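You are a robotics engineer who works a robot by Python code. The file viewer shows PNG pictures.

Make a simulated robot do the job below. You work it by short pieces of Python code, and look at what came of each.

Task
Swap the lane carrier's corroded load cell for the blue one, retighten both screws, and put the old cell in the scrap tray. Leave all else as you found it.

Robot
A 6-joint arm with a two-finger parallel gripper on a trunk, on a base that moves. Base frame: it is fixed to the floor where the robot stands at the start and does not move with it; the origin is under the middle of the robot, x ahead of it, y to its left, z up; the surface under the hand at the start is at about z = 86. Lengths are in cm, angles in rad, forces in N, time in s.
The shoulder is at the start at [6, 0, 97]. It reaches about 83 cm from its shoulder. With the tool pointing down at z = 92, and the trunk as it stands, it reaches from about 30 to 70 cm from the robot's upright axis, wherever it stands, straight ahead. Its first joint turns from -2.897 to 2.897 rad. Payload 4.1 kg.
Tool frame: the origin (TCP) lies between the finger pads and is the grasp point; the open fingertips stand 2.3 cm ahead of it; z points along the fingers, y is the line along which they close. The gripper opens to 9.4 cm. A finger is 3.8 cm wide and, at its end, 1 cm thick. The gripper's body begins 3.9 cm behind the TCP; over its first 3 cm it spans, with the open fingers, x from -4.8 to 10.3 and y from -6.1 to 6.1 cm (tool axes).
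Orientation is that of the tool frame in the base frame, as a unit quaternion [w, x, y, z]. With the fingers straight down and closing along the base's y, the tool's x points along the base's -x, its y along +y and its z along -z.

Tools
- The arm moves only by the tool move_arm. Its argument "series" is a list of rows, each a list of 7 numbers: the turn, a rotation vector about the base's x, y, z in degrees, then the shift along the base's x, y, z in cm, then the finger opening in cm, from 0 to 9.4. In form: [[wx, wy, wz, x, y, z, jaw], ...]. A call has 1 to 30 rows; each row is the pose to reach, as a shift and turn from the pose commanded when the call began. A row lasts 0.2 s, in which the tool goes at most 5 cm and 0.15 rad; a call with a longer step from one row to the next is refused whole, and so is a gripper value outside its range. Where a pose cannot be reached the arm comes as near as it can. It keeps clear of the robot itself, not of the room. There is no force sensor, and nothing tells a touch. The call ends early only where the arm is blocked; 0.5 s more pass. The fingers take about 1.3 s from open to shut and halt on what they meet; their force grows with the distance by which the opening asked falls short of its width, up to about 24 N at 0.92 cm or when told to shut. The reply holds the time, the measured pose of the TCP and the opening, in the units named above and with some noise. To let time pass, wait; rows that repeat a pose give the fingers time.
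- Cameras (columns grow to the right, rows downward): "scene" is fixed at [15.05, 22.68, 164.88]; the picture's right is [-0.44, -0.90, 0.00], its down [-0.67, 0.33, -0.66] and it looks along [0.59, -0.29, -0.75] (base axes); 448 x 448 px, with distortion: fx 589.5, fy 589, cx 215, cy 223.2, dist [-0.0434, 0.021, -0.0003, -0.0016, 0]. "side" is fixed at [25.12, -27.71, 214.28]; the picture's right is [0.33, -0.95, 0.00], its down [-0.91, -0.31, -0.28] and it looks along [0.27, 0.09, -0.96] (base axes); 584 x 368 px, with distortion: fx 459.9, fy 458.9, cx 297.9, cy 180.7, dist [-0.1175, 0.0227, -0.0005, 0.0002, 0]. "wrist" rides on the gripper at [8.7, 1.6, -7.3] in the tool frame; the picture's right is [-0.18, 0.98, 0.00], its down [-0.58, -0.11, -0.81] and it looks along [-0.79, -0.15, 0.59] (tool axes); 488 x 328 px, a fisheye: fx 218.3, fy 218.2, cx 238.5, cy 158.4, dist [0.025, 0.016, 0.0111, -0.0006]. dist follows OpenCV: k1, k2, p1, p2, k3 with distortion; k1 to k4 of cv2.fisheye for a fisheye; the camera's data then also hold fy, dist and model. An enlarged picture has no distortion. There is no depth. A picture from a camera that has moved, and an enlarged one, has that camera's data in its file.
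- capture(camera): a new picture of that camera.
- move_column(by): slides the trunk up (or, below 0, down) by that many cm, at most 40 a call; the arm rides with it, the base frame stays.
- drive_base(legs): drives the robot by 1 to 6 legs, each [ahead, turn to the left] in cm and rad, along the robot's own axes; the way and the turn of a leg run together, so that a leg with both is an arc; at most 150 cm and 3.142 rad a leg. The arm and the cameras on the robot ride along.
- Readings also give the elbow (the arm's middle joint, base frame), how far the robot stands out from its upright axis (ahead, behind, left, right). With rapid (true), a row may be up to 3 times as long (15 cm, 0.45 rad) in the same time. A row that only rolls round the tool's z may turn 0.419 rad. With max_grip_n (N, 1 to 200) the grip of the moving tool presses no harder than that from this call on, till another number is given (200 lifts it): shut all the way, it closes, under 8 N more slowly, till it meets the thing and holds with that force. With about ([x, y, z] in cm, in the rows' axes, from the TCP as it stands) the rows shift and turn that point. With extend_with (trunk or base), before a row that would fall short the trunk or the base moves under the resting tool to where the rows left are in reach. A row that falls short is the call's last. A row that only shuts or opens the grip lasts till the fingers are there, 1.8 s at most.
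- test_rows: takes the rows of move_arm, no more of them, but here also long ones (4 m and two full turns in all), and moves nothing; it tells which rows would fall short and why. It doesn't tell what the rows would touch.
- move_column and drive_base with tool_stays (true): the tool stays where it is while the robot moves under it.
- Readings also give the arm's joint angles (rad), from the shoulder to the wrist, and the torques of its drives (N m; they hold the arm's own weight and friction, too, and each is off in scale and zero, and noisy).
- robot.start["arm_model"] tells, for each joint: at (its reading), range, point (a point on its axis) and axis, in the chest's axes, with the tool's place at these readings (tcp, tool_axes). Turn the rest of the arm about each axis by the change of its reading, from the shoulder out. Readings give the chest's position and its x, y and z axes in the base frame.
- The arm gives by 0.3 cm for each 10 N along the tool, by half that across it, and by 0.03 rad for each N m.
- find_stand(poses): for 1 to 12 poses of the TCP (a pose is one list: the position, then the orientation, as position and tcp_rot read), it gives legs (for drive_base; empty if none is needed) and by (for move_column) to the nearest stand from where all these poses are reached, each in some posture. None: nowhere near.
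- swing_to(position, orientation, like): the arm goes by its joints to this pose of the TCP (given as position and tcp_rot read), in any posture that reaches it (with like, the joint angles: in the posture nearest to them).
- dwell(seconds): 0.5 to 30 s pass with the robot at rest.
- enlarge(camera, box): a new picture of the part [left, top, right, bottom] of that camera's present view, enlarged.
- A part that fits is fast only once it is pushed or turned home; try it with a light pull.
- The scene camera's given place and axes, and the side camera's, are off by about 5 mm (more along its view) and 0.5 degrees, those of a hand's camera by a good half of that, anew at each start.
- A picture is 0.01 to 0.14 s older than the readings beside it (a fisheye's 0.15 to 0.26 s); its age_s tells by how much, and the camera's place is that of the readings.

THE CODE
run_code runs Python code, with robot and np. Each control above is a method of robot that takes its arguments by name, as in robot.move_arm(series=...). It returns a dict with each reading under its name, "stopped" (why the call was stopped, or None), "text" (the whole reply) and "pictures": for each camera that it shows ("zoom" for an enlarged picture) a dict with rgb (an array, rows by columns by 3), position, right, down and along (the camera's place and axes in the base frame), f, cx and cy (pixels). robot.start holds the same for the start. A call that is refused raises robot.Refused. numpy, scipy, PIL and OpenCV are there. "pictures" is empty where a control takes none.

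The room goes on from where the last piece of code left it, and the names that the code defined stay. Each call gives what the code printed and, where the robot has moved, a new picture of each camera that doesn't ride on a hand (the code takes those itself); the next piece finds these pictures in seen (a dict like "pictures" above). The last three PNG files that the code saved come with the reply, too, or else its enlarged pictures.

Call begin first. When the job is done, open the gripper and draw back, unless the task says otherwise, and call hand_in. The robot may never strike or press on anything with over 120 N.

Request:
begin()

```text
The code runs in /workdir/runs/start0.
t: 0.0
position: [42.13, -8.82, 109.52]
tcp_rot: [0.0, 0.0, 1.0, 0.0]
opening: 9.38
joint angles: [0.241, -0.01, 0.0, 1.723, 0.0, 1.429, -0.239]
joint torques: [-1.16, -8.88, -0.71, -7.86, -0.05, 0.15, -0.12]
elbow: [9.09, -0.8, 128.22]
trunk travel left (down, up): [-40.0, 19.0]
robot x, y, heading: [0.06, 0.22, 0.0]
stands out: [46.9, 25.5, 27.3, 26.8]
chest position: [-0.05, -0.1, 96.93]
chest axes: [[1.0, 0.0, 0.0], [0.0, 1.0, 0.0], [0.0, 0.0, 1.0]]
at 0 s; pictures: scene, side
```

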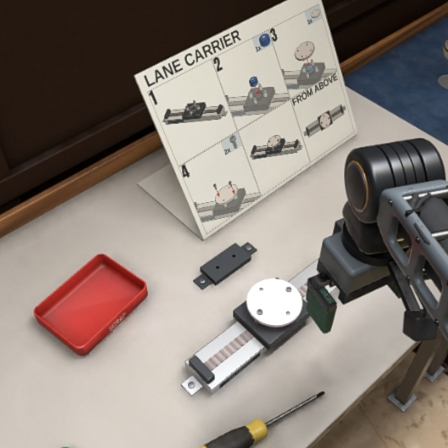

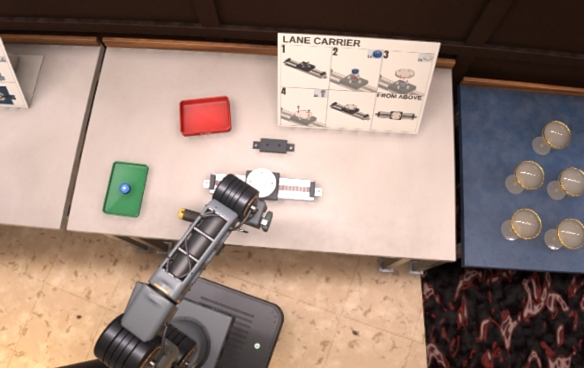

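```python
from PIL import Image
import cv2, json
print({k:v for k,v in robot.start.items() if k not in ('pictures',)})
def save(p,name):
    Image.fromarray(p['rgb']).save(name)
def zoom(cam,box,name):
    r=robot.enlarge(camera=cam,box=box)
    p=r['pictures']['zoom']; save(p,name); return p
p=zoom('scene',[130,0,370,240],'a.png')
print({k:v for k,v in p.items() if k!='rgb'}, p['rgb'].shape)
p=zoom('side',[270,25,450,145],'b.png')
p=zoom('scene',[170,230,340,400],'c.png')
```

```text
{'stopped': None, 'text': 't: 0.0\nposition: [42.13, -8.82, 109.52]\ntcp_rot: [0.0, 0.0, 1.0, 0.0]\nopening: 9.38\njoint angles: [0.241, -0.01, 0.0, 1.723, 0.0, 1.429, -0.239]\njoint torques: [-1.16, -8.88, -0.71, -7.86, -0.05, 0.15, -0.12]\nelbow: [9.09, -0.8, 128.22]\ntrunk travel left (down, up): [-40.0, 19.0]\nrobot x, y, heading: [0.06, 0.22, 0.0]\nstands out: [46.9, 25.5, 27.3, 26.8]\nchest position: [-0.05, -0.1, 96.93]\nchest axes: [[1.0, 0.0, 0.0], [0.0, 1.0, 0.0], [0.0, 0.0, 1.0]]', 't': 0.0, 'position': [42.13, -8.82, 109.52], 'tcp_rot': [0.0, 0.0, 1.0, 0.0], 'opening': 9.38, 'joint angles': [0.241, -0.01, 0.0, 1.723, 0.0, 1.429, -0.239], 'joint torques': [-1.16, -8.88, -0.71, -7.86, -0.05, 0.15, -0.12], 'elbow': [9.09, -0.8, 128.22], 'trunk travel left (down, up)': [-40.0, 19.0], 'robot x, y, heading': [0.06, 0.22, 0.0], 'stands out': [46.9, 25.5, 27.3, 26.8], 'chest position': [-0.05, -0.1, 96.93], 'chest axes': [[1.0, 0.0, 0.0], [0.0, 1.0, 0.0], [0.0, 0.0, 1.0]], 'arm_model': {'at': [0.23998, -0.01082, 0.0, 1.72281, -0.00035, 1.42942, -0.23946], 'range': [[-2.86234, 2.86234], [-1.46608, 2.05949], [0.0, 0.0], [0.03491, 2.56563], [-2.86234, 2.86234], [-2.00713, 2.00713], [-3.00197, 3.00197]], 'point': [[6.0, 0.0, -16.08], [6.0, 0.0, 0.01], [5.9, 0.02, 9.37], [9.19, -0.79, 31.26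], [20.05, -3.44, 33.33], [42.08, -8.83, 30.11], [42.08, -8.84, 23.11]], 'axis': [[0.0, 0.0, -1.0], [0.2377, 0.9713, 0.0], [0.0, 0.0, 0.0], [0.2377, 0.9713, 0.0], [0.9617, -0.2353, -0.1407], [0.2376, 0.9714, -0.0004], [0.0001, -0.0004, -1.0]], 'slides': [False, False, False, False, False, False, False], 'tcp': [42.08, -8.84, 12.41], 'tool_axes': [[-1.0, 0.0005, -0.0001], [0.0005, 1.0, -0.0004], [0.0001, -0.0004, -1.0]]}}
{'position': array([ 15.05,  22.68, 164.88]), 'right': array([-0.4409, -0.8976,  0.    ]), 'down': array([-0.6733,  0.3307, -0.6613]), 'along': array([ 0.5935, -0.2915, -0.7502]), 'f': 1089.8, 'cx': 158.1, 'cy': 416.6, 'age_s': 0.088} (448, 448, 3)
at 0 s; pictures: a.png, b.png, c.png
```

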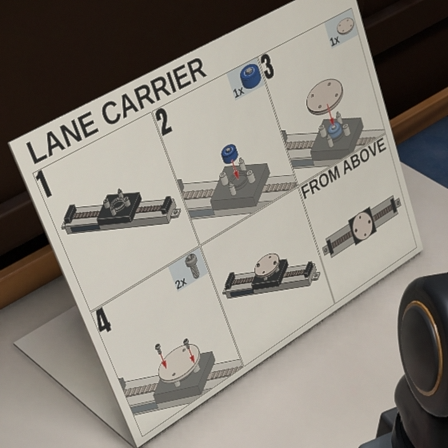

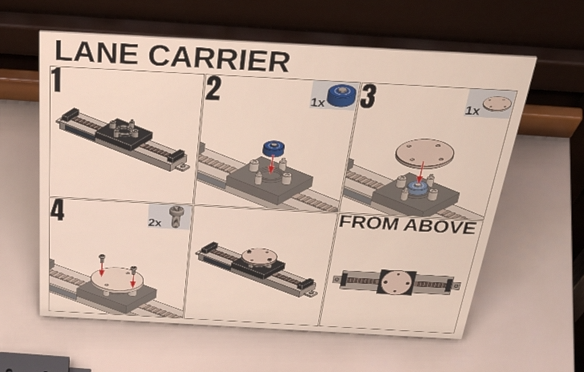

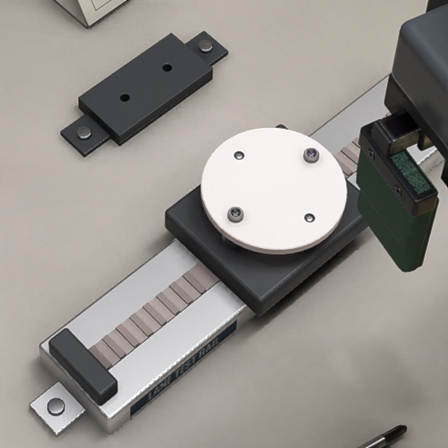

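```python
p=zoom('side',[320,45,380,100],'a.png')
p=zoom('side',[365,45,425,100],'b.png')
p=zoom('side',[275,80,335,135],'c.png')
```

```text
at 0 s; pictures: a.png, b.png, c.png
```

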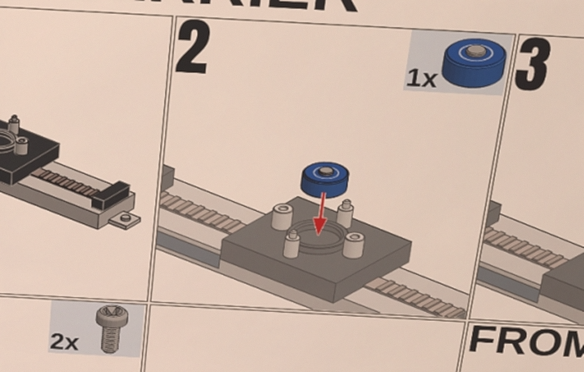

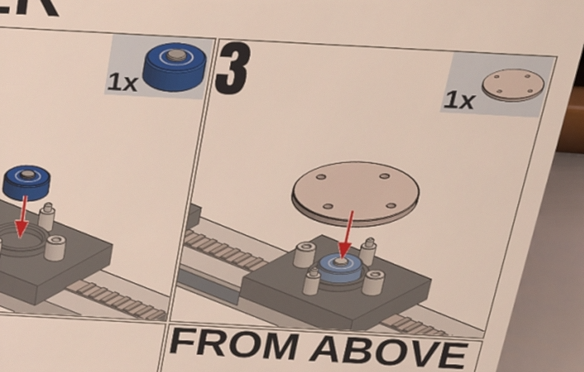

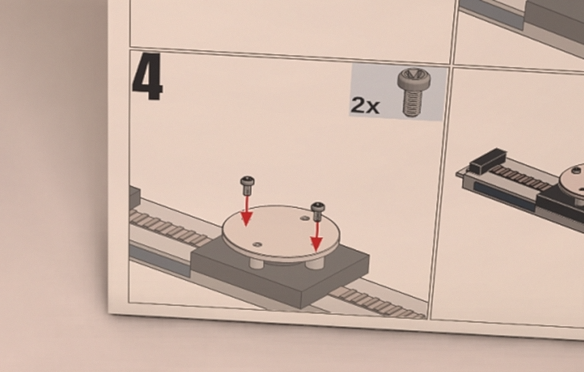

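```python
p=zoom('scene',[235,265,315,345],'a.png')
p=zoom('scene',[190,330,340,448],'b.png')
p=zoom('side',[90,150,160,225],'c.png')
```

```text
at 0 s; pictures: a.png, b.png, c.png
```

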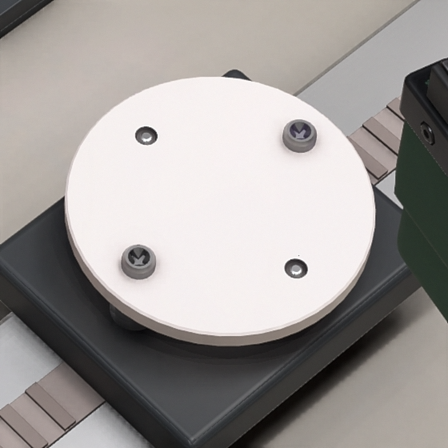

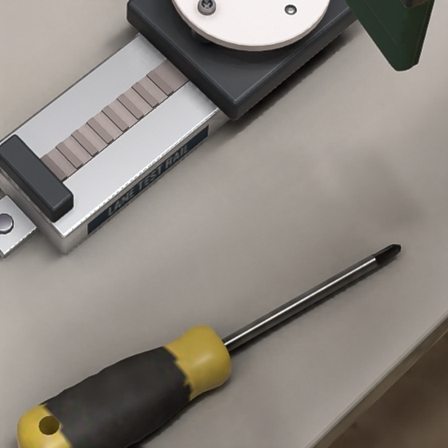

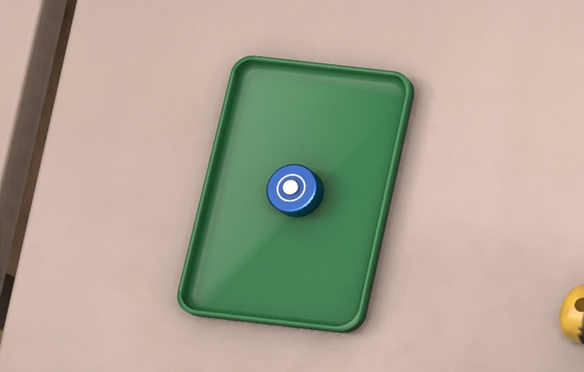

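```python
r=robot.capture(camera='wrist')
p=r['pictures']['wrist']; save(p,'a.png')
print({k:v for k,v in p.items() if k!='rgb'})
print(robot.start['pictures'].keys())
for k,p in robot.start['pictures'].items(): print(k,{k:v for k,v in p.items() if k!='rgb'})
p=zoom('side',[170,160,290,240],'b.png')
p=zoom('scene',[25,245,160,365],'c.png')
```

```text
{'position': array([ 33.18,  -7.25, 116.8 ]), 'right': array([ 1.853e-01,  9.827e-01, -9.000e-04]), 'down': array([ 0.5814, -0.1089,  0.8062]), 'along': array([ 0.7922, -0.15  , -0.5915]), 'f': 218.3, 'cx': 238.5, 'cy': 158.4, 'fy': 218.2, 'dist': array([ 0.025 ,  0.016 ,  0.0111, -0.0006]), 'model': 'fisheye', 'age_s': 0.211}
dict_keys(['scene', 'wrist', 'side'])
scene {'position': array([ 15.05,  22.68, 164.88]), 'right': array([-0.4409, -0.8976,  0.    ]), 'down': array([-0.6733,  0.3307, -0.6613]), 'along': array([ 0.5935, -0.2915, -0.7502]), 'f': 589.5, 'cx': 215.0, 'cy': 223.2, 'fy': 589.0, 'dist': array([-0.0434,  0.021 , -0.0003, -0.0016,  0.    ]), 'model': 'radial', 'age_s': 0.088}
wrist {'position': array([ 33.18,  -7.25, 116.8 ]), 'right': array([ 1.853e-01,  9.827e-01, -9.000e-04]), 'down': array([ 0.5814, -0.1089,  0.8062]), 'along': array([ 0.7922, -0.15  , -0.5915]), 'f': 218.3, 'cx': 238.5, 'cy': 158.4, 'fy': 218.2, 'dist': array([ 0.025 ,  0.016 ,  0.0111, -0.0006]), 'model': 'fisheye', 'age_s': 0.211}
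side {'position': array([ 25.12, -27.71, 214.28]), 'right': array([ 0.3252, -0.9456,  0.    ]), 'down': array([-0.9074, -0.312 , -0.2816]), 'along': array([ 0.2663,  0.0916, -0.9595]), 'f': 459.9, 'cx': 297.9, 'cy': 180.7, 'fy': 458.9, 'dist': array([-0.1175,  0.0227, -0.0005,  0.0002,  0.    ]), 'model': 'radial', 'age_s': 0.069}
at 0 s; pictures: a.png, b.png, c.png
```

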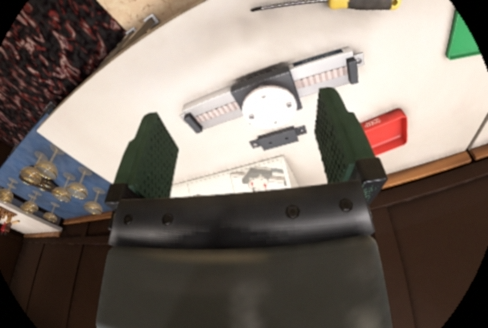

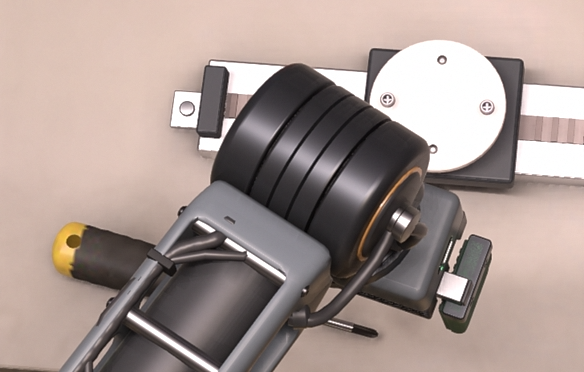

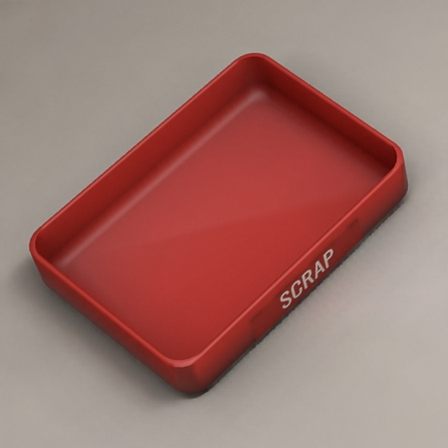

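```python
lib = r'''
import numpy as np, cv2, json, pickle, os
from PIL import Image, ImageDraw
from scipy.spatial.transform import Rotation as Rot
from scipy.optimize import least_squares
np.set_printoptions(precision=3, suppress=True, linewidth=150)
A=np.array
def q2R(q): return Rot.from_quat([q[1],q[2],q[3],q[0]])
def R2q(R):
    q=R.as_quat(); return [float(q[3]),float(q[0]),float(q[1]),float(q[2])]
def rv(v): return Rot.from_rotvec(np.radians(A(v,float)))
RD=q2R([0,0,1,0])
def camR(p):
    M=np.stack([p['right'],p['down'],p['along']],1)
    u,s,vt=np.linalg.svd(M); return u@vt
def proj(p,X):
    X=np.atleast_2d(A(X,float)); Y=(X-p['position'])@camR(p)
    fx=p['f']; fy=p.get('fy',fx); m=p.get('model')
    if m=='fisheye':
        r=np.hypot(Y[:,0],Y[:,1]); th=np.arctan2(r,Y[:,2]); k=p['dist']
        td=th*(1+k[0]*th**2+k[1]*th**4+k[2]*th**6+k[3]*th**8)
        x=td*Y[:,0]/np.maximum(r,1e-9); y=td*Y[:,1]/np.maximum(r,1e-9)
    else:
        x=Y[:,0]/Y[:,2]; y=Y[:,1]/Y[:,2]
        if m=='radial':
            k1,k2,p1,p2,k3=p['dist']; r2=x*x+y*y; g=1+k1*r2+k2*r2**2+k3*r2**3
            x,y=x*g+2*p1*x*y+p2*(r2+2*x*x), y*g+p1*(r2+2*y*y)+2*p2*x*y
    return np.stack([fx*x+p['cx'],fy*y+p['cy']],1).squeeze()
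def ray(p,uv):
    fx=p['f']; fy=p.get('fy',fx); m=p.get('model')
    x=(uv[0]-p['cx'])/fx; y=(uv[1]-p['cy'])/fy
    if m=='fisheye':
        td=np.hypot(x,y); th=td; k=p['dist']
        for i in range(30): th=td/(1+k[0]*th**2+k[1]*th**4+k[2]*th**6+k[3]*th**8)
        d=A([np.sin(th)*x/max(td,1e-9),np.sin(th)*y/max(td,1e-9),np.cos(th)])
    else:
        if m=='radial':
            k1,k2,p1,p2,k3=p['dist']; x0,y0=x,y
            for i in range(30):
                r2=x*x+y*y; g=1+k1*r2+k2*r2**2+k3*r2**3
                x,y=(x0-2*p1*x*y-p2*(r2+2*x*x))/g,(y0-p1*(r2+2*y*y)-2*p2*x*y)/g
        d=A([x,y,1.])
    d=camR(p)@d; return d/np.linalg.norm(d)
def onz(p,uv,z):
    d=ray(p,uv); return p['position']+d*(z-p['position'][2])/d[2]
def tri(*obs):
    M=np.zeros((3,3)); b=np.zeros(3)
    for p,uv in obs:
        d=ray(p,uv); P=np.eye(3)-np.outer(d,d); M+=P; b+=P@p['position']
    X=np.linalg.solve(M,b)
    return X,[round(float(np.linalg.norm(np.cross(X-p['position'],ray(p,uv)))),3) for p,uv in obs]
'''
open('lib.py','w').write(lib); exec(lib)
rs=[robot.capture(camera='scene') for i in range(8)]
print(rs[0].keys())
for r in rs: print(r.get('position'), r.get('tcp_rot'), r.get('opening'), r.get('joint angles'), r.get('joint torques'))
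S=robot.start['pictures']
print('screwL',tri((S['scene'],(259.8,311.5)),(S['side'],(250.5,181.5))))
print('screwR',tri((S['scene'],(288.5,289)),(S['side'],(272,183))))
for n,uv in dict(tip=(324,394),collar=(266,425),blockL=(217,267),blockR=(234,256),tray=(92,303),edge1=(318,448),edge2=(425,345)).items(): print(n,onz(S['scene'],uv,86.5))
for n,uv in dict(butt=(179,213),tip=(249,232),blue=(125,188),e1=(68,230),e2=(455,260),e3=(104,45)).items(): print(n,onz(S['side'],uv,86.5))
```

```text
dict_keys(['stopped', 'text', 'taken', 'pictures'])
None None None None None
None None None None None
None None None None None
None None None None None
None None None None None
None None None None None
None None None None None
None None None None None
screwL (array([54.389, -3.796, 92.272]), [0.118, 0.118])
screwR (array([55.924, -9.57 , 92.317]), [0.1, 0.1])
tip [41.237 -7.42  86.5  ]
collar [40.94   2.177 86.5  ]
blockL [68.19  -3.793 86.5  ]
blockR [69.01  -7.402 86.5  ]
tray [70.501 17.17  86.5  ]
edge1 [35.078 -2.491 86.5  ]
edge2 [ 41.055 -25.437  86.5  ]
butt [40.387 13.519 86.5  ]
tip [41.864 -7.41  86.5  ]
blue [41.976 31.69  86.5  ]
e1 [24.824 42.576 86.5  ]
e2 [ 52.94  -64.687  86.5  ]
e3 [83.861 59.818 86.5  ]
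at 0 s; pictures: none, as the robot has not moved
```

```python
lib2 = r'''
class St: pass
if 'st' not in globals():
    st=St(); st.p=A([42.08,-8.84,109.45]); st.R=RD; st.jaw=9.4; st.r=None; st.log=[]
def save(p,name): Image.fromarray(p['rgb']).save(name)
def upd(r):
    st.r=r; st.mp=A(r['position']); st.mR=q2R(r['tcp_rot']); st.log.append({k:v for k,v in r.items() if k not in('pictures','text')})
def show(r=None):
    r=r or st.r
    print('t',r['t'],'pos',r['position'],'err',(st.mp-st.p).round(2),'rerr',np.degrees((st.mR*st.R.inv()).as_rotvec()).round(2),'open',r['opening'],'stop',r['stopped'])
    print('   q',r['joint angles'],'tq',r['joint torques'])
def rows_for(wps,step=3.0,astep=7.0,rollstep=20.,p0=None,R0=None,j0=None):
    p=st.p if p0 is None else p0; R=st.R if R0 is None else R0; j=st.jaw if j0 is None else j0
    out=[]
    for w in wps:
        p1,R1,j1=w
        p1=p if p1 is None else A(p1,float); R1=R if R1 is None else R1; j1=j if j1 is None else j1
        d=(R1*R.inv()).as_rotvec(); ang=np.degrees(np.linalg.norm(d))
        n=max(1,int(np.ceil(np.linalg.norm(p1-p)/step-1e-6)),int(np.ceil(ang/astep-1e-6)))
        for i in range(1,n+1):
            out.append((p+(p1-p)*i/n, Rot.from_rotvec(d*i/n)*R, j1))
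        p,R,j=p1,R1,j1
    return out
def torows(ps):
    return [[*map(float,np.degrees((R*st.R.inv()).as_rotvec())),*map(float,p-st.p),float(j)] for p,R,j in ps]
def run(ps,quiet=False,**kw):
    while ps:
        ch,ps=ps[:30],ps[30:]
        r=robot.move_arm(series=torows(ch),**kw); upd(r)
        st.p,st.R,st.jaw=ch[-1]
        if r['stopped']:
            print('STOPPED',r['text']); show(); raise RuntimeError('stopped')
    if not quiet: show()
    return r
def go(p=None,R=None,jaw=None,step=3.0,astep=7.0,quiet=False,**kw):
    return run(rows_for([(p,R,jaw)],step,astep),quiet,**kw)
def rel(d,**kw): return go(st.p+A(d,float),**kw)
def grip(j,n=None,quiet=False):
    kw={} if n is None else dict(max_grip_n=n)
    return run([(st.p,st.R,j)],quiet,**kw)
def test(wps,**kw):
    ps=[(A(p,float),R,st.jaw) for p,R in wps]
    r=robot.test_rows(series=torows(ps)); print(r['text']); return r
def cap(cam,name=None):
    p=robot.capture(camera=cam)['pictures'][cam]
    if name: save(p,name)
    return p
def zoom(cam,box,name=None):
    p=robot.enlarge(camera=cam,box=[float(b) for b in box])['pictures']['zoom']
    if name: save(p,name)
    return p
def yaw(a): return rv([0,0,a])*RD
'''
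open('lib2.py','w').write(lib2); exec(lib2)
r=go([42,-8.8,115]);print(r['text']); print(r['pictures'].keys())
r=go([35,-32,115],yaw(0))
rs=[robot.dwell(seconds=0.5) for i in range(8)]
for r in rs: print(r.get('position'), r.get('tcp_rot'), r.get('opening'), r.get('joint angles'), r.get('joint torques'))
```

```text
t 0.9 pos [41.98, -8.74, 115.13] err [-0.02  0.06  0.13] rerr [0. 0. 0.] open 9.38 stop None
   q [0.239, -0.003, 0.0, 1.545, 0.0, 1.599, -0.239] tq [-0.99, -8.71, -0.71, -7.53, -0.05, 0.2, -0.16]
t: 0.9
position: [41.98, -8.74, 115.13]
tcp_rot: [0.0, 0.0, 1.0, 0.0]
opening: 9.38
joint angles: [0.239, -0.003, 0.0, 1.545, 0.0, 1.599, -0.239]
joint torques: [-0.99, -8.71, -0.71, -7.53, -0.05, 0.2, -0.16]
elbow: [9.53, -0.68, 128.18]
joints allow a turn about the tool's z of: [3.142, -2.618]
trunk travel left (down, up): [-40.0, 19.0]
robot x, y, heading: [0.06, 0.22, 0.0]
stands out: [46.9, 25.5, 27.3, 26.8]
chest position: [-0.04, -0.1, 96.93]
chest axes: [[1.0, 0.0, -0.0002], [0.0, 1.0, 0.0], [0.0002, 0.0, 1.0]]
dict_keys([])
t 3.2 pos [34.96, -31.93, 114.84] err [-0.04  0.07 -0.16] rerr [0.11 0.   0.  ] open 9.38 stop None
   q [0.834, 0.201, 0.0, 1.309, 0.002, 1.634, -0.836] tq [-0.94, -12.24, -0.76, -7.51, -0.13, 0.07, -0.15]
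[34.97, -31.94, 114.83] [0.0, 0.0, 1.0, 0.0] 9.38 [0.834, 0.199, 0.0, 1.309, 0.0, 1.632, -0.834] [-1.28, -12.39, -0.81, -7.65, -0.06, 0.17, -0.12]
[34.97, -31.93, 114.84] [0.0, 0.0, 1.0, 0.0] 9.38 [0.834, 0.199, 0.0, 1.311, 0.0, 1.632, -0.834] [-1.19, -12.02, -0.87, -7.71, -0.06, 0.14, -0.13]
[34.97, -31.93, 114.83] [0.0, 0.0, 1.0, 0.0] 9.38 [0.834, 0.199, 0.0, 1.309, 0.0, 1.632, -0.833] [-1.2, -11.94, -0.75, -7.78, -0.07, 0.15, -0.15]
[34.97, -31.93, 114.84] [0.0, 0.0, 1.0, 0.0] 9.38 [0.834, 0.199, 0.0, 1.309, 0.0, 1.632, -0.833] [-1.18, -12.05, -0.7, -7.69, -0.07, 0.15, -0.14]
[34.97, -31.93, 114.84] [0.0, 0.0, 1.0, 0.0] 9.38 [0.834, 0.199, 0.0, 1.309, 0.0, 1.632, -0.833] [-1.16, -12.04, -0.77, -7.69, -0.08, 0.15, -0.14]
[34.97, -31.93, 114.83] [0.0, 0.0, 1.0, 0.0] 9.38 [0.834, 0.199, 0.0, 1.309, 0.0, 1.632, -0.833] [-1.17, -12.05, -0.72, -7.63, -0.04, 0.14, -0.15]
[34.97, -31.93, 114.83] [0.0, 0.0, 1.0, 0.0] 9.38 [0.834, 0.199, 0.0, 1.309, 0.0, 1.632, -0.833] [-1.18, -12.03, -0.71, -7.67, -0.06, 0.15, -0.15]
[34.97, -31.93, 114.83] [0.0, 0.0, 1.0, 0.0] 9.38 [0.834, 0.199, 0.0, 1.309, 0.0, 1.632, -0.833] [-1.2, -12.02, -0.73, -7.73, -0.07, 0.14, -0.13]
at 7 s; pictures: scene, side
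```

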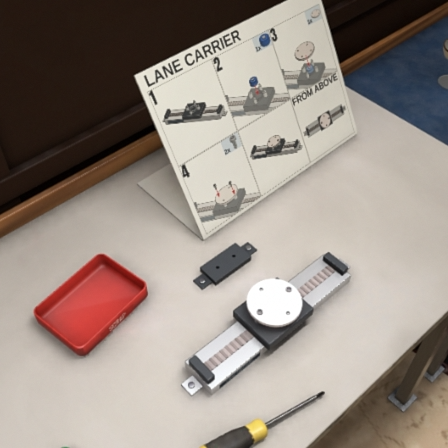

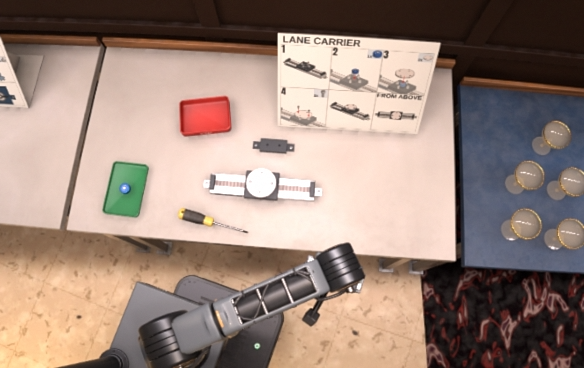

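```python
ref={}
ref['scene']=cap('scene'); ref['side']=cap('side')
ref['side_plate']=zoom('side',[213,153,310,214],'a.png')
ref['side_block']=zoom('side',[225,115,322,176],'b.png')
ref['side_drv']=zoom('side',[165,190,262,251],'c.png')
for k in ['side_plate','side_block','side_drv']: print({a:b for a,b in ref[k].items() if a!='rgb'},ref[k]['rgb'].shape)
```

```text
{'position': array([ 25.12, -27.71, 214.28]), 'right': array([ 0.325, -0.946,  0.   ]), 'down': array([-0.907, -0.312, -0.282]), 'along': array([ 0.266,  0.092, -0.96 ]), 'f': 2758.8, 'cx': 511.5, 'cy': 169.0, 'age_s': 0.089} (372, 584, 3)
{'position': array([ 25.12, -27.71, 214.28]), 'right': array([ 0.325, -0.946,  0.   ]), 'down': array([-0.907, -0.312, -0.282]), 'along': array([ 0.266,  0.092, -0.96 ]), 'f': 2756.3, 'cx': 439.3, 'cy': 398.5, 'age_s': 0.089} (372, 584, 3)
{'position': array([ 25.12, -27.71, 214.28]), 'right': array([ 0.325, -0.946,  0.   ]), 'down': array([-0.907, -0.312, -0.282]), 'along': array([ 0.266,  0.092, -0.96 ]), 'f': 2721.6, 'cx': 796.6, 'cy': -53.0, 'age_s': 0.089} (372, 584, 3)
at 7 s; pictures: a.png, b.png, c.png
```

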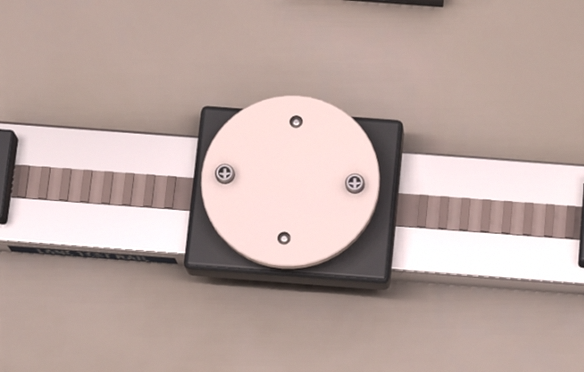

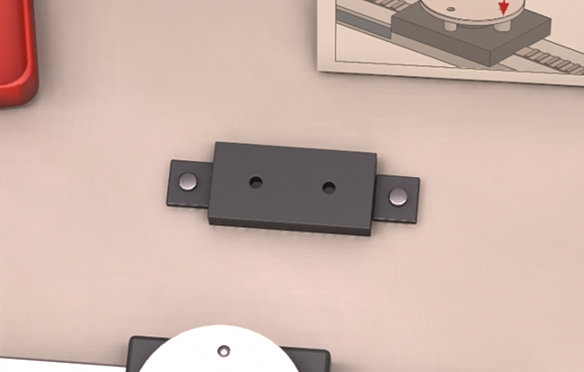

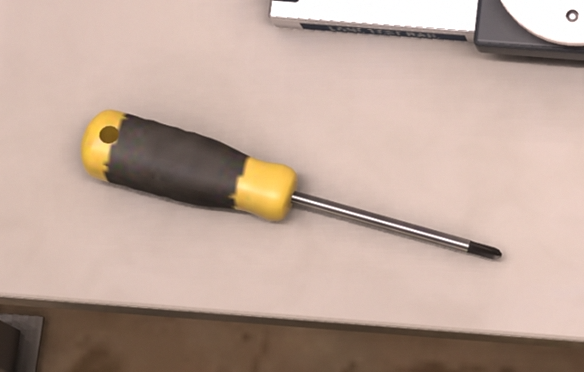

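```python
ref['scene_plate']=zoom('scene',[237,265,312,340],'a.png')
ref['scene_block']=zoom('scene',[188,228,263,303],'b.png')
ref['scene_tip']=zoom('scene',[255,365,330,440],'c.png')
```

```text
at 7 s; pictures: a.png, b.png, c.png
```

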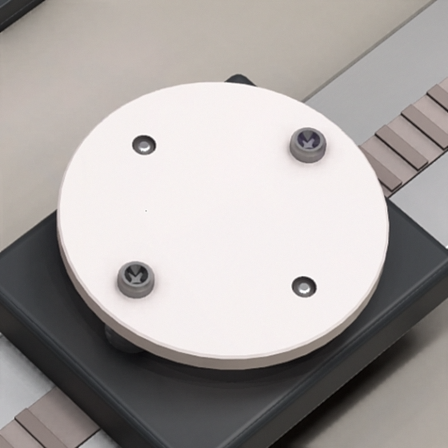

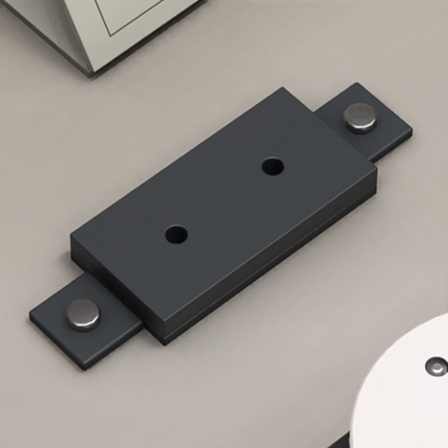

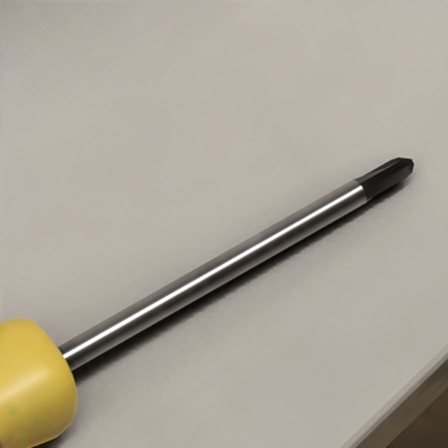

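```python
print('placard',onz(ref['scene'],(204,239),86),onz(ref['scene'],(357,135),86), tri((ref['scene'],(135,75)),(ref['side'],(277,32))))
go([52,-7,112],yaw(0))
go([57,-7,103],yaw(15))
robot.dwell(seconds=0.5)
w=cap('wrist','a.png')
uv=proj(w,[55.15,-6.7,92]);print(uv)
z=zoom('wrist',[uv[0]-70,uv[1]-50,uv[0]+70,uv[1]+50],'b.png')
print({a:b for a,b in z.items() if a!='rgb'},z['rgb'].shape)
print({a:b for a,b in w.items() if a!='rgb'})
```

```text
placard [75.008 -4.634 86.   ] [ 86.331 -45.012  86.   ] (array([ 89.41 ,   0.016, 112.407]), [0.223, 0.223])
t 9.9 pos [51.76, -7.16, 111.96] err [-0.24 -0.16 -0.04] rerr [-0.11  0.11  0.  ] open 9.38 stop None
   q [0.15, 0.3, 0.0, 1.262, -0.002, 1.58, -0.15] tq [-0.91, -14.06, -0.8, -7.55, 0.05, 0.08, -0.19]
t 11.1 pos [56.86, -6.94, 102.96] err [-0.14  0.06 -0.04] rerr [-0.33 -0.16  0.06] open 9.38 stop None
   q [0.134, 0.478, 0.0, 1.271, -0.005, 1.391, -0.396] tq [-1.45, -15.55, -0.68, -8.27, -0.07, 0.18, -0.1]
[244.137  34.013]
Traceback (most recent call last):
  File "code9", line 8, in <module>
    z=zoom('wrist',[uv[0]-70,uv[1]-50,uv[0]+70,uv[1]+50],'b.png')
Refused: -15.987380981267734 is not a number from 0 to 328
at 12 s; pictures: scene, side, a.png
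```

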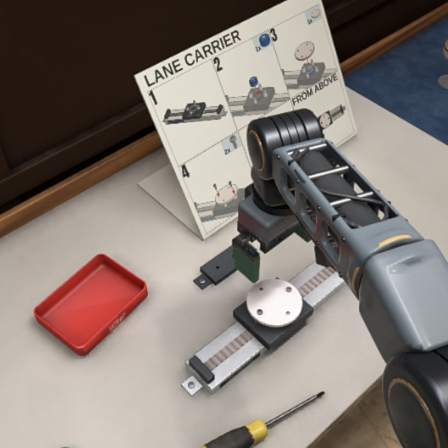

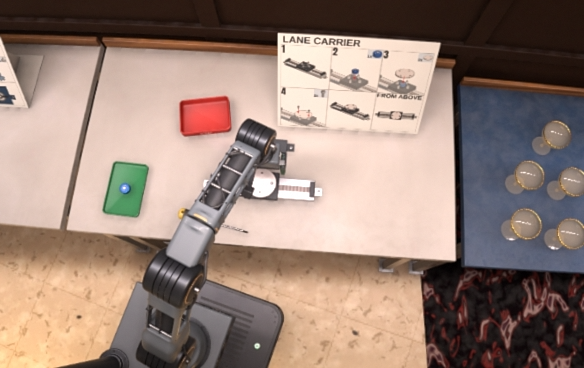

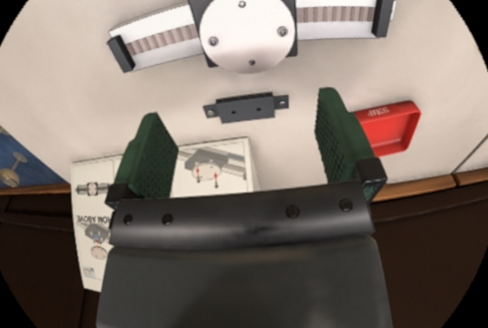

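```python
lib3 = r'''
SZ=dict(scene=(448,448),side=(584,368),wrist=(488,328))
def zat(cam,X,k=6,name=None,base=None):
    base=base or (cap(cam) if cam=='wrist' else ref[cam])
    W,H=SZ[cam]; uv=proj(base,X); w,h=W/k,H/k
    l=np.clip(uv[0]-w/2,0,W-w); t=np.clip(uv[1]-h/2,0,H-h)
    p=zoom(cam,[l,t,l+w,t+h],name); p['cam']=cam; p['tp']=st.mp.copy(); p['tR']=st.mR
    if cam=='wrist': p['base']={a:b for a,b in base.items() if a!='rgb'}
    return p
def wait(s=0.5,quiet=True):
    r=robot.dwell(seconds=s); upd(r)
    if not quiet: show()
def mosaic(ims,name,cols=2,scale=1):
    ims=[i['rgb'] if isinstance(i,dict) else i for i in ims]
    h=max(i.shape[0] for i in ims); w=max(i.shape[1] for i in ims); rows=(len(ims)+cols-1)//cols
    M=np.zeros((h*rows,w*cols,3),np.uint8)
    for n,i in enumerate(ims): M[(n//cols)*h:(n//cols)*h+i.shape[0],(n%cols)*w:(n%cols)*w+i.shape[1]]=i
    if scale!=1: M=cv2.resize(M,None,fx=scale,fy=scale,interpolation=cv2.INTER_CUBIC)
    Image.fromarray(M).save(name)
'''
open('lib3.py','w').write(lib3); exec(lib3)
go([51,-8,100],yaw(15)); wait()
w=cap('wrist','a.png')
z=zat('wrist',[55.15,-6.7,92],4,'b.png')
print({a:b for a,b in z.items() if a!='rgb'},z['rgb'].shape)
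print({a:b for a,b in w.items() if a!='rgb'})
z=zat('wrist',[54.39,-3.8,92.3],12,'c.png')
```

```text
t 12.6 pos [51.02, -8.12, 99.91] err [ 0.02 -0.12 -0.09] rerr [-0.31 -0.27 -0.05] open 9.38 stop None
   q [0.176, 0.304, 0.0, 1.616, -0.003, 1.218, -0.435] tq [-0.79, -13.44, -0.71, -7.87, 0.03, 0.22, -0.2]
{'position': array([ 42.18,  -8.78, 107.18]), 'right': array([-0.073,  0.997, -0.002]), 'down': array([0.589, 0.045, 0.807]), 'along': array([ 0.805,  0.058, -0.591]), 'f': 803.2, 'cx': 190.4, 'cy': 442.1, 'age_s': 0.205, 'cam': 'wrist', 'tp': array([50.99, -8.11, 99.88]), 'tR': Rotation.from_matrix(array([[-0.966, -0.258, -0.002],
                            [-0.258,  0.966, -0.   ],
                            [ 0.002,  0.   , -1.   ]])), 'base': {'position': array([ 42.18,  -8.78, 107.18]), 'right': array([-0.073,  0.997, -0.002]), 'down': array([0.589, 0.045, 0.807]), 'along': array([ 0.805,  0.058, -0.591]), 'f': 218.3, 'cx': 238.5, 'cy': 158.4, 'fy': 218.2, 'dist': array([ 0.025,  0.016,  0.011, -0.001]), 'model': 'fisheye', 'age_s': 0.205}} (488, 488, 3)
{'position': array([ 42.18,  -8.78, 107.18]), 'right': array([-0.073,  0.997, -0.002]), 'down': array([0.589, 0.045, 0.807]), 'along': array([ 0.805,  0.058, -0.591]), 'f': 218.3, 'cx': 238.5, 'cy': 158.4, 'fy': 218.2, 'dist': array([ 0.025,  0.016,  0.011, -0.001]), 'model': 'fisheye', 'age_s': 0.205}
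at 13 s; pictures: scene, side, a.png, b.png, c.png
```

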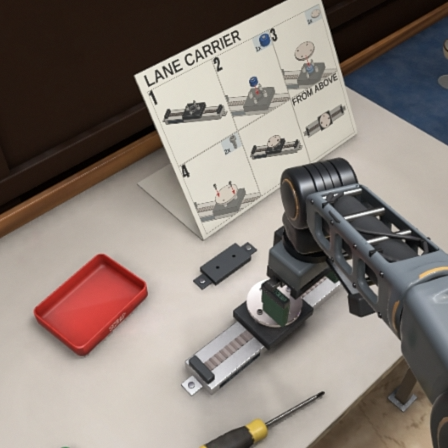

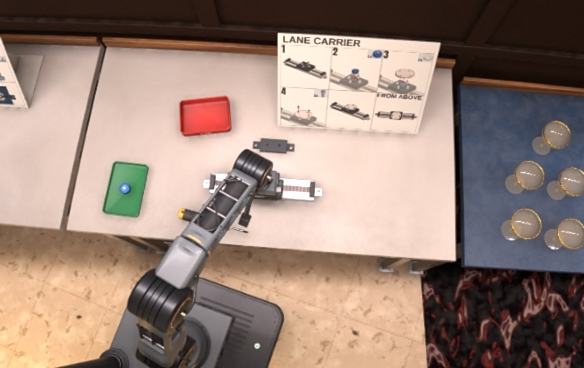

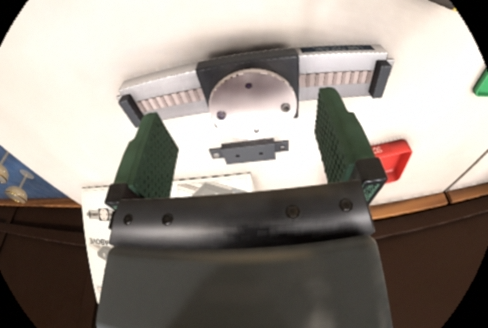

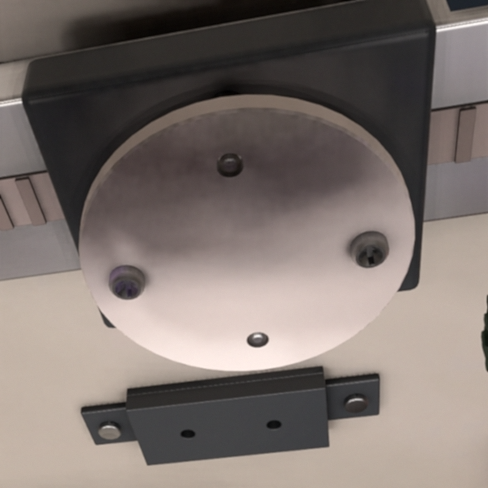

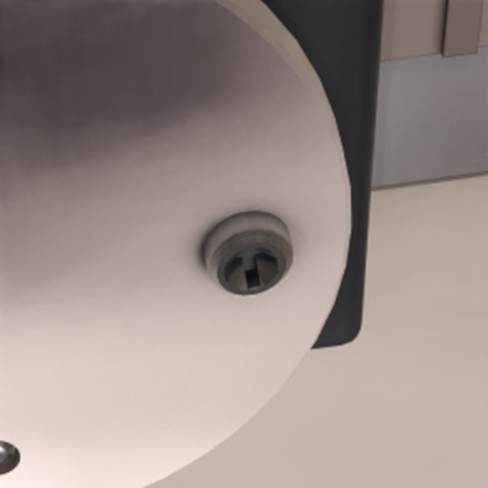

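```python
cal=[]
PC=A([55.15,-6.7,92.]); BC=A([67.9,-5.2,87.3])
def calview(p,a,tilt=0):
    R=rv([0,0,a])*rv([0,tilt,0])*RD
    go(p,R,quiet=True); wait(0.6)
    w=cap('wrist')
    out=[]
    for X,k in((PC,4),(BC,5)):
        uv=proj(w,X)
        if 10<uv[0]<478 and 10<uv[1]<200:
            z=zat('wrist',X,k,base=w); cal.append(z); out.append(z)
    return out
def back(a,d,z): return [PC[0]-d*np.cos(np.radians(a)),PC[1]-d*np.sin(np.radians(a)),z]
for a,d,z in [(15,3,99),(15,-1,103),(15,4,110),(-30,2,100),(-75,2,100),(-75,0,108),(60,2,100),(105,2,100),(105,0,108),(150,1,103)]:
    calview(back(a,d,z),a)
    print(len(cal),st.r['joint angles'])
mosaic(cal,'a.png',cols=5,scale=0.6)
```

```text
2 [0.161, 0.353, 0.0, 1.578, -0.002, 1.213, -0.421]
4 [0.124, 0.442, 0.0, 1.321, -0.002, 1.379, -0.384]
6 [0.166, 0.278, 0.0, 1.353, -0.002, 1.513, -0.426]
8 [0.113, 0.368, 0.0, 1.522, -0.003, 1.255, 0.408]
10 [0.098, 0.405, 0.0, 1.47, 0.0, 1.265, 1.213]
12 [0.134, 0.403, 0.0, 1.239, 0.0, 1.499, 1.176]
14 [0.173, 0.405, 0.0, 1.47, 0.0, 1.267, -1.222]
16 [0.173, 0.457, 0.0, 1.389, 0.002, 1.295, -2.004]
18 [0.134, 0.412, 0.0, 1.223, 0.002, 1.506, -1.965]
19 [0.141, 0.45, 0.0, 1.312, 0.0, 1.384, -2.761]
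at 35 s; pictures: scene, side, a.png
```

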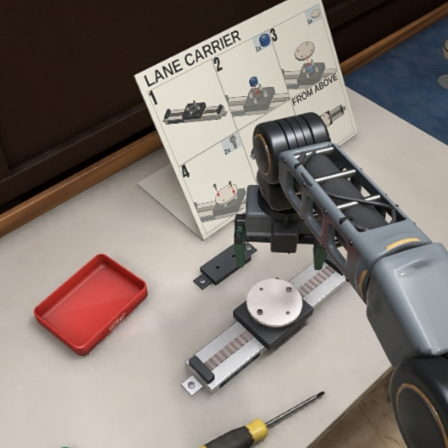

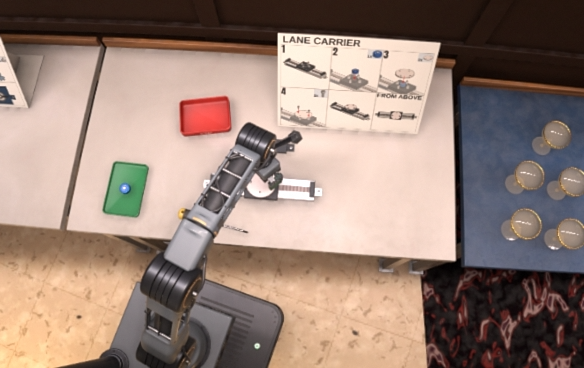

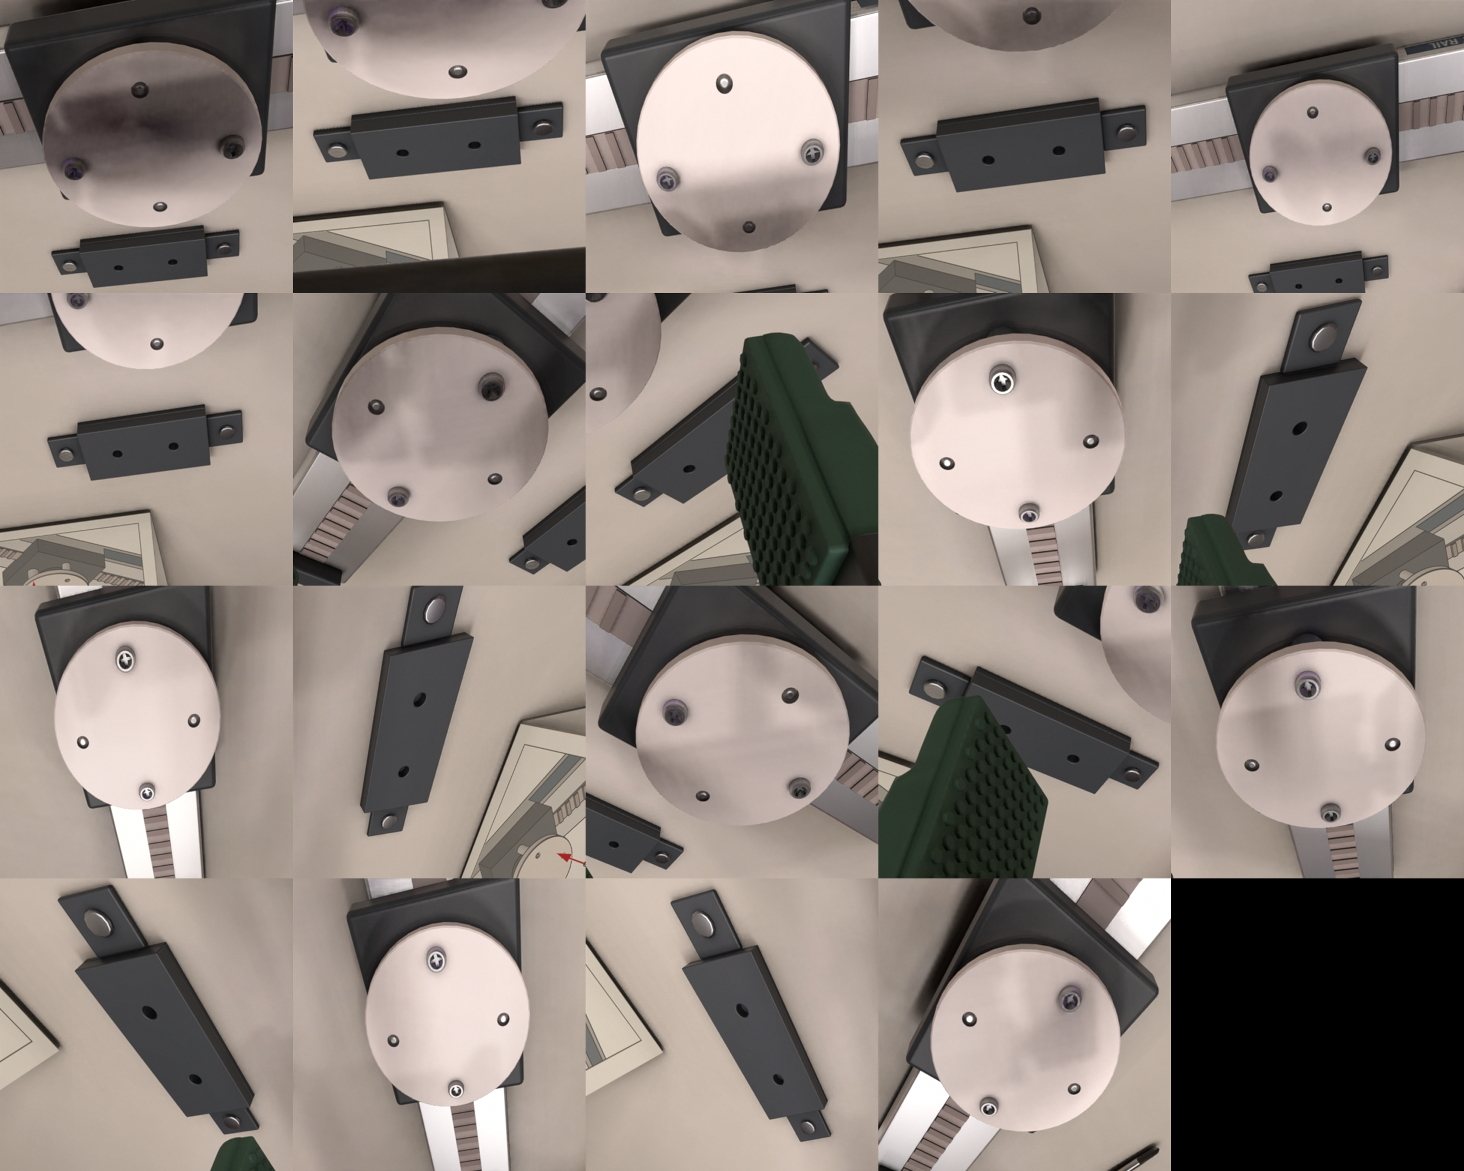

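```python
lib4 = r'''
from scipy.ndimage import map_coordinates, gaussian_filter
def gray(p): return p['rgb'].astype(float).mean(2)
def samp(g,uv): uv=np.atleast_2d(uv); return map_coordinates(g,[uv[:,1],uv[:,0]],order=1,mode='nearest')
def circ(C,r,n=48):
    t=np.arange(n)*2*np.pi/n; return A(C,float)+r*np.stack([np.cos(t),np.sin(t),0*t],1)
def rect(p,C,half=1.0,n=200):
    s=np.linspace(-half,half,n); Xs=np.stack([C[0]-s[:,None]+0*s[None,:],C[1]-s[None,:]+0*s[:,None],np.full((n,n),C[2])],-1)
    uv=proj(p,Xs.reshape(-1,3)).reshape(n,n,2).astype(np.float32)
    return cv2.remap(p['rgb'],uv[...,0],uv[...,1],cv2.INTER_CUBIC)
def findhole(p,C,r=0.29,search=0.25,sign=1,fitr=True):
    g=np.log(gaussian_filter(gray(p),0.6)+10); C=A(C,float)
    def sc(x):
        c=C+[x[0],x[1],0]; rr=x[2]
        d=sign*(samp(g,proj(p,circ(c,rr+0.025)))-samp(g,proj(p,circ(c,rr-0.025))))
        return -np.mean(np.sign(d)*np.sqrt(np.abs(d)))
    s=np.arange(-search,search+1e-6,0.03)
    best=min(((sc([a,b,r]),a,b) for a in s for b in s))
    from scipy.optimize import minimize
    x0=A([best[1],best[2],r])
    o=minimize(sc,x0,method='Nelder-Mead',options=dict(initial_simplex=np.vstack([x0,x0+0.02*np.eye(3)]),xatol=1e-3,fatol=1e-5))
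    c=C+[o.x[0],o.x[1],0]
    return c,o.x[2],-o.fun
def corr(p,x):
    q=dict(p); M=camR(p); q['position']=p['position']+M@x[:3]; M=M@rv(x[3:6]).as_matrix()
    q['right'],q['down'],q['along']=M.T; return q
'''
open('lib4.py','w').write(lib4); exec(lib4)
T=292.8
man={0:dict(pn=(140,90),pf=(160,206),bl=(173,262),br=(118,267)),1:dict(pf=(457,71),bl=(474,145),br=(402,152)),2:dict(pn=(724,83),pf=(748,227)),
3:dict(pf=(1032,15),bl=(1059,150),br=(988,160)),4:dict(pn=(1312,112),pf=(1327,207)),5:dict(pf=(156,343),bl=(173,446),br=(117,453)),
6:dict(pn=(376,407),pf=(495,479),br=(571,542)),7:dict(br=(689,468)),8:dict(pn=(947,463),pf=(1091,441)),9:dict(bl=(1299,428),br=(1276,495)),
10:dict(pn=(83,742),pf=(194,720)),11:dict(bl=(419,699),br=(403,772)),12:dict(pn=(790,695),pf=(702,796),bl=(613,844)),13:dict(bl=(1073,758)),
14:dict(pn=(1392,744),pf=(1252,765)),15:dict(br=(149,1012),bl=(195,1079)),16:dict(pn=(503,1019),pf=(393,1040)),17:dict(br=(742,1010),bl=(778,1079)),18:dict(pf=(969,1019),pn=(1074,1089))}
Z=dict(pn=91.9,pf=91.9,bl=87.3,br=87.3)
obs=[]
for i,d in man.items():
    for k,(u,v) in d.items():
        uv=((u+.5-(i%5)*T)/0.6-.5,(v+.5-(i//5)*T)/0.6-.5)
        c,r,s=findhole(cal[i],onz(cal[i],uv,Z[k]),r=0.28,search=0.09)
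        obs.append(('wrist',cal[i],k,proj(cal[i],c))); print(i,k,c,round(r,3),round(s,2))
for key,cam,d in [('side_plate','side',dict(pf=(296,121),pn=(284,238))),('side_block','side',dict(bl=(255,182),br=(329,187))),('scene_plate','scene',dict(pf=(144,145),pn=(304,287))),('scene_block','scene',dict(bl=(176,234),br=(273,166)))]:
    for k,uv in d.items():
        p=ref[key]; c,r,s=findhole(p,onz(p,uv,Z[k]),r=0.28,search=0.09); obs.append((cam,p,k,proj(p,c))); print(key,k,c,round(r,3),round(s,2))
```

```text
0 pn [52.575 -7.114 91.9  ] 0.291 0.8
0 pf [57.968 -5.735 91.9  ] 0.288 0.79
0 bl [67.604 -3.469 87.3  ] 0.271 0.64
0 br [68.475 -6.906 87.3  ] 0.265 0.64
1 pf [57.984 -5.724 91.9  ] 0.293 0.88
1 bl [67.627 -3.45  87.3  ] 0.28 0.72
1 br [68.505 -6.891 87.3  ] 0.276 0.72
2 pn [52.563 -7.188 91.9  ] 0.295 0.92
2 pf [57.999 -5.795 91.9  ] 0.288 0.71
3 pf [58.001 -5.799 91.9  ] 0.293 0.79
3 bl [67.737 -3.509 87.3  ] 0.286 0.77
3 br [68.626 -6.96  87.3  ] 0.283 0.76
4 pn [52.678 -7.11  91.9  ] 0.287 0.77
4 pf [58.095 -5.72  91.9  ] 0.281 0.71
5 pf [58.115 -5.707 91.9  ] 0.291 0.82
5 bl [67.871 -3.403 87.3  ] 0.282 0.7
5 br [68.76  -6.867 87.3  ] 0.278 0.7
6 pn [52.463 -7.315 91.9  ] 0.29 0.83
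6 pf [57.849 -5.936 91.9  ] 0.286 0.86
6 br [68.397 -7.023 87.3  ] 0.272 0.69
7 br [68.399 -7.028 87.3  ] 0.275 0.74
8 pn [52.249 -7.643 91.9  ] 0.287 0.91
8 pf [57.659 -6.255 91.9  ] 0.29 0.89
9 bl [67.419 -3.845 87.3  ] 0.288 0.86
9 br [68.295 -7.284 87.3  ] 0.279 0.81
10 pn [52.076 -7.646 91.9  ] 0.286 0.85
10 pf [57.485 -6.258 91.9  ] 0.287 0.84
11 bl [67.263 -3.884 87.3  ] 0.302 0.71
11 br [68.147 -7.33  87.3  ] 0.29 0.72
12 pn [52.413 -6.735 91.9  ] 0.295 0.89
12 pf [57.873 -5.346 91.9  ] 0.289 0.8
12 bl [67.637 -3.159 87.3  ] 0.276 0.66
13 bl [67.645 -3.155 87.3  ] 0.286 0.71
14 pn [52.199 -6.729 91.9  ] 0.289 0.91
14 pf [57.606 -5.342 91.9  ] 0.289 0.85
15 br [68.296 -6.585 87.3  ] 0.291 0.8
15 bl [67.416 -3.142 87.3  ] 0.288 0.74
16 pn [51.99  -6.683 91.9  ] 0.287 0.85
16 pf [57.413 -5.284 91.9  ] 0.287 0.79
17 br [68.146 -6.483 87.3  ] 0.3 0.71
17 bl [67.259 -3.021 87.3  ] 0.291 0.7
18 pf [57.154 -5.47  91.9  ] 0.287 0.91
18 pn [51.764 -6.849 91.9  ] 0.283 0.86
side_plate pf [58.007 -5.792 91.9  ] 0.288 0.68
side_plate pn [52.578 -7.204 91.9  ] 0.285 0.68
side_block bl [67.897 -3.442 87.3  ] 0.306 0.59
side_block br [68.795 -6.929 87.3  ] 0.307 0.59
scene_plate pf [57.834 -6.061 91.9  ] 0.293 0.9
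scene_plate pn [52.422 -7.527 91.9  ] 0.294 0.93
scene_block bl [67.558 -3.567 87.3  ] 0.297 0.9
scene_block br [68.505 -7.058 87.3  ] 0.295 0.88
at 35 s; pictures: none, as the robot has not moved
```

```python
names=['pn','pf','bl','br']; cams=['wrist','scene','side']
X0=A([[52.2,-7.1,91.9],[57.6,-5.7,91.9],[67.5,-3.5,87.3],[68.4,-6.9,87.3]])
def res(x,det=False):
    X=x[:12].reshape(4,3); out=[]
    for cam,p,k,uv in obs:
        i=cams.index(cam); q=corr(p,x[12+6*i:18+6*i]); P=X[names.index(k)]
        e=(proj(q,P)-uv)/p['f']*((P-p['position'])@p['along'])
        out+=list(e/0.02)
        if det: print(cam,k,e)
    out+=list(x[12:15]/0.3)+list(x[15:18]/0.3)
    for i in (1,2): out+=list(x[12+6*i:15+6*i]/[.5,.5,1.0])+list(x[15+6*i:18+6*i]/0.5)
    out+=[(X[0,2]-X[1,2])/0.01,(X[2,2]-X[3,2])/0.01]
    return A(out)
o=least_squares(res,np.r_[X0.ravel(),np.zeros(18)])
print(o.x[:12].reshape(4,3)); print(o.x[12:].reshape(3,6)); r_=res(o.x,True); print(np.sqrt(np.mean(r_**2))*0.02)
cov=np.linalg.inv(o.jac.T@o.jac); print(np.sqrt(np.diag(cov)))
```

```text
[[52.135 -7.129 93.103]
 [57.542 -5.793 93.101]
 [67.498 -3.541 88.18 ]
 [68.359 -7.016 88.167]]
[[ 0.044  0.829 -0.983  0.446 -0.294  0.351]
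 [-0.018 -0.323 -0.073  0.093  0.08   0.816]
 [-0.38  -0.007 -0.467 -0.096  0.065  0.797]]
wrist pn [ 0.018 -0.014]
wrist pf [0.019 0.024]
wrist bl [0.013 0.047]
wrist br [0.021 0.05 ]
wrist pf [0.01  0.012]
wrist bl [-0.002  0.032]
wrist br [0.008 0.032]
wrist pn [0.05  0.029]
wrist pf [0.039 0.006]
wrist pf [0.043 0.005]
wrist bl [0.039 0.027]
wrist br [0.057 0.02 ]
wrist pn [ 0.009 -0.036]
wrist pf [ 0.002 -0.022]
wrist pf [-0.008 -0.04 ]
wrist bl [-0.026 -0.014]
wrist br [-0.011 -0.018]
wrist pn [-0.068  0.073]
wrist pf [-0.072  0.084]
wrist br [-0.062  0.072]
wrist br [-0.058  0.068]
wrist pn [-0.067 -0.035]
wrist pf [-0.057 -0.042]
wrist bl [-0.071 -0.083]
wrist br [-0.058 -0.089]
wrist pn [0.076 0.006]
wrist pf [0.066 0.008]
wrist bl [0.055 0.013]
wrist br [ 0.063 -0.005]
wrist pn [-0.037 -0.054]
wrist pf [-0.014 -0.052]
wrist bl [-0.005 -0.043]
wrist bl [-0.003 -0.049]
wrist pn [0.104 0.022]
wrist pf [0.108 0.025]
wrist br [ 0.128 -0.013]
wrist bl [ 0.107 -0.009]
wrist pn [-0.123  0.016]
wrist pf [-0.1    0.002]
wrist br [-0.069 -0.006]
wrist bl [-0.098 -0.021]
wrist pf [-0.019 -0.026]
wrist pn [-0.005 -0.003]
side pf [-0.01   0.001]
side pn [-0.002 -0.001]
side bl [0.008 0.007]
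side br [ 0.003 -0.007]
scene pf [ 0.009 -0.019]
scene pn [-0.007  0.013]
scene bl [-0.009 -0.01 ]
scene br [0.006 0.015]
0.043976827440536985
[0.008 0.008 0.271 0.008 0.008 0.271 0.018 0.026 0.271 0.018 0.027 0.271 0.025 0.218 0.159 0.044 0.091 0.068 0.333 0.342 0.34  0.194 0.192 0.242
 0.414 0.403 0.418 0.18  0.183 0.187]
at 35 s; pictures: none, as the robot has not moved
```

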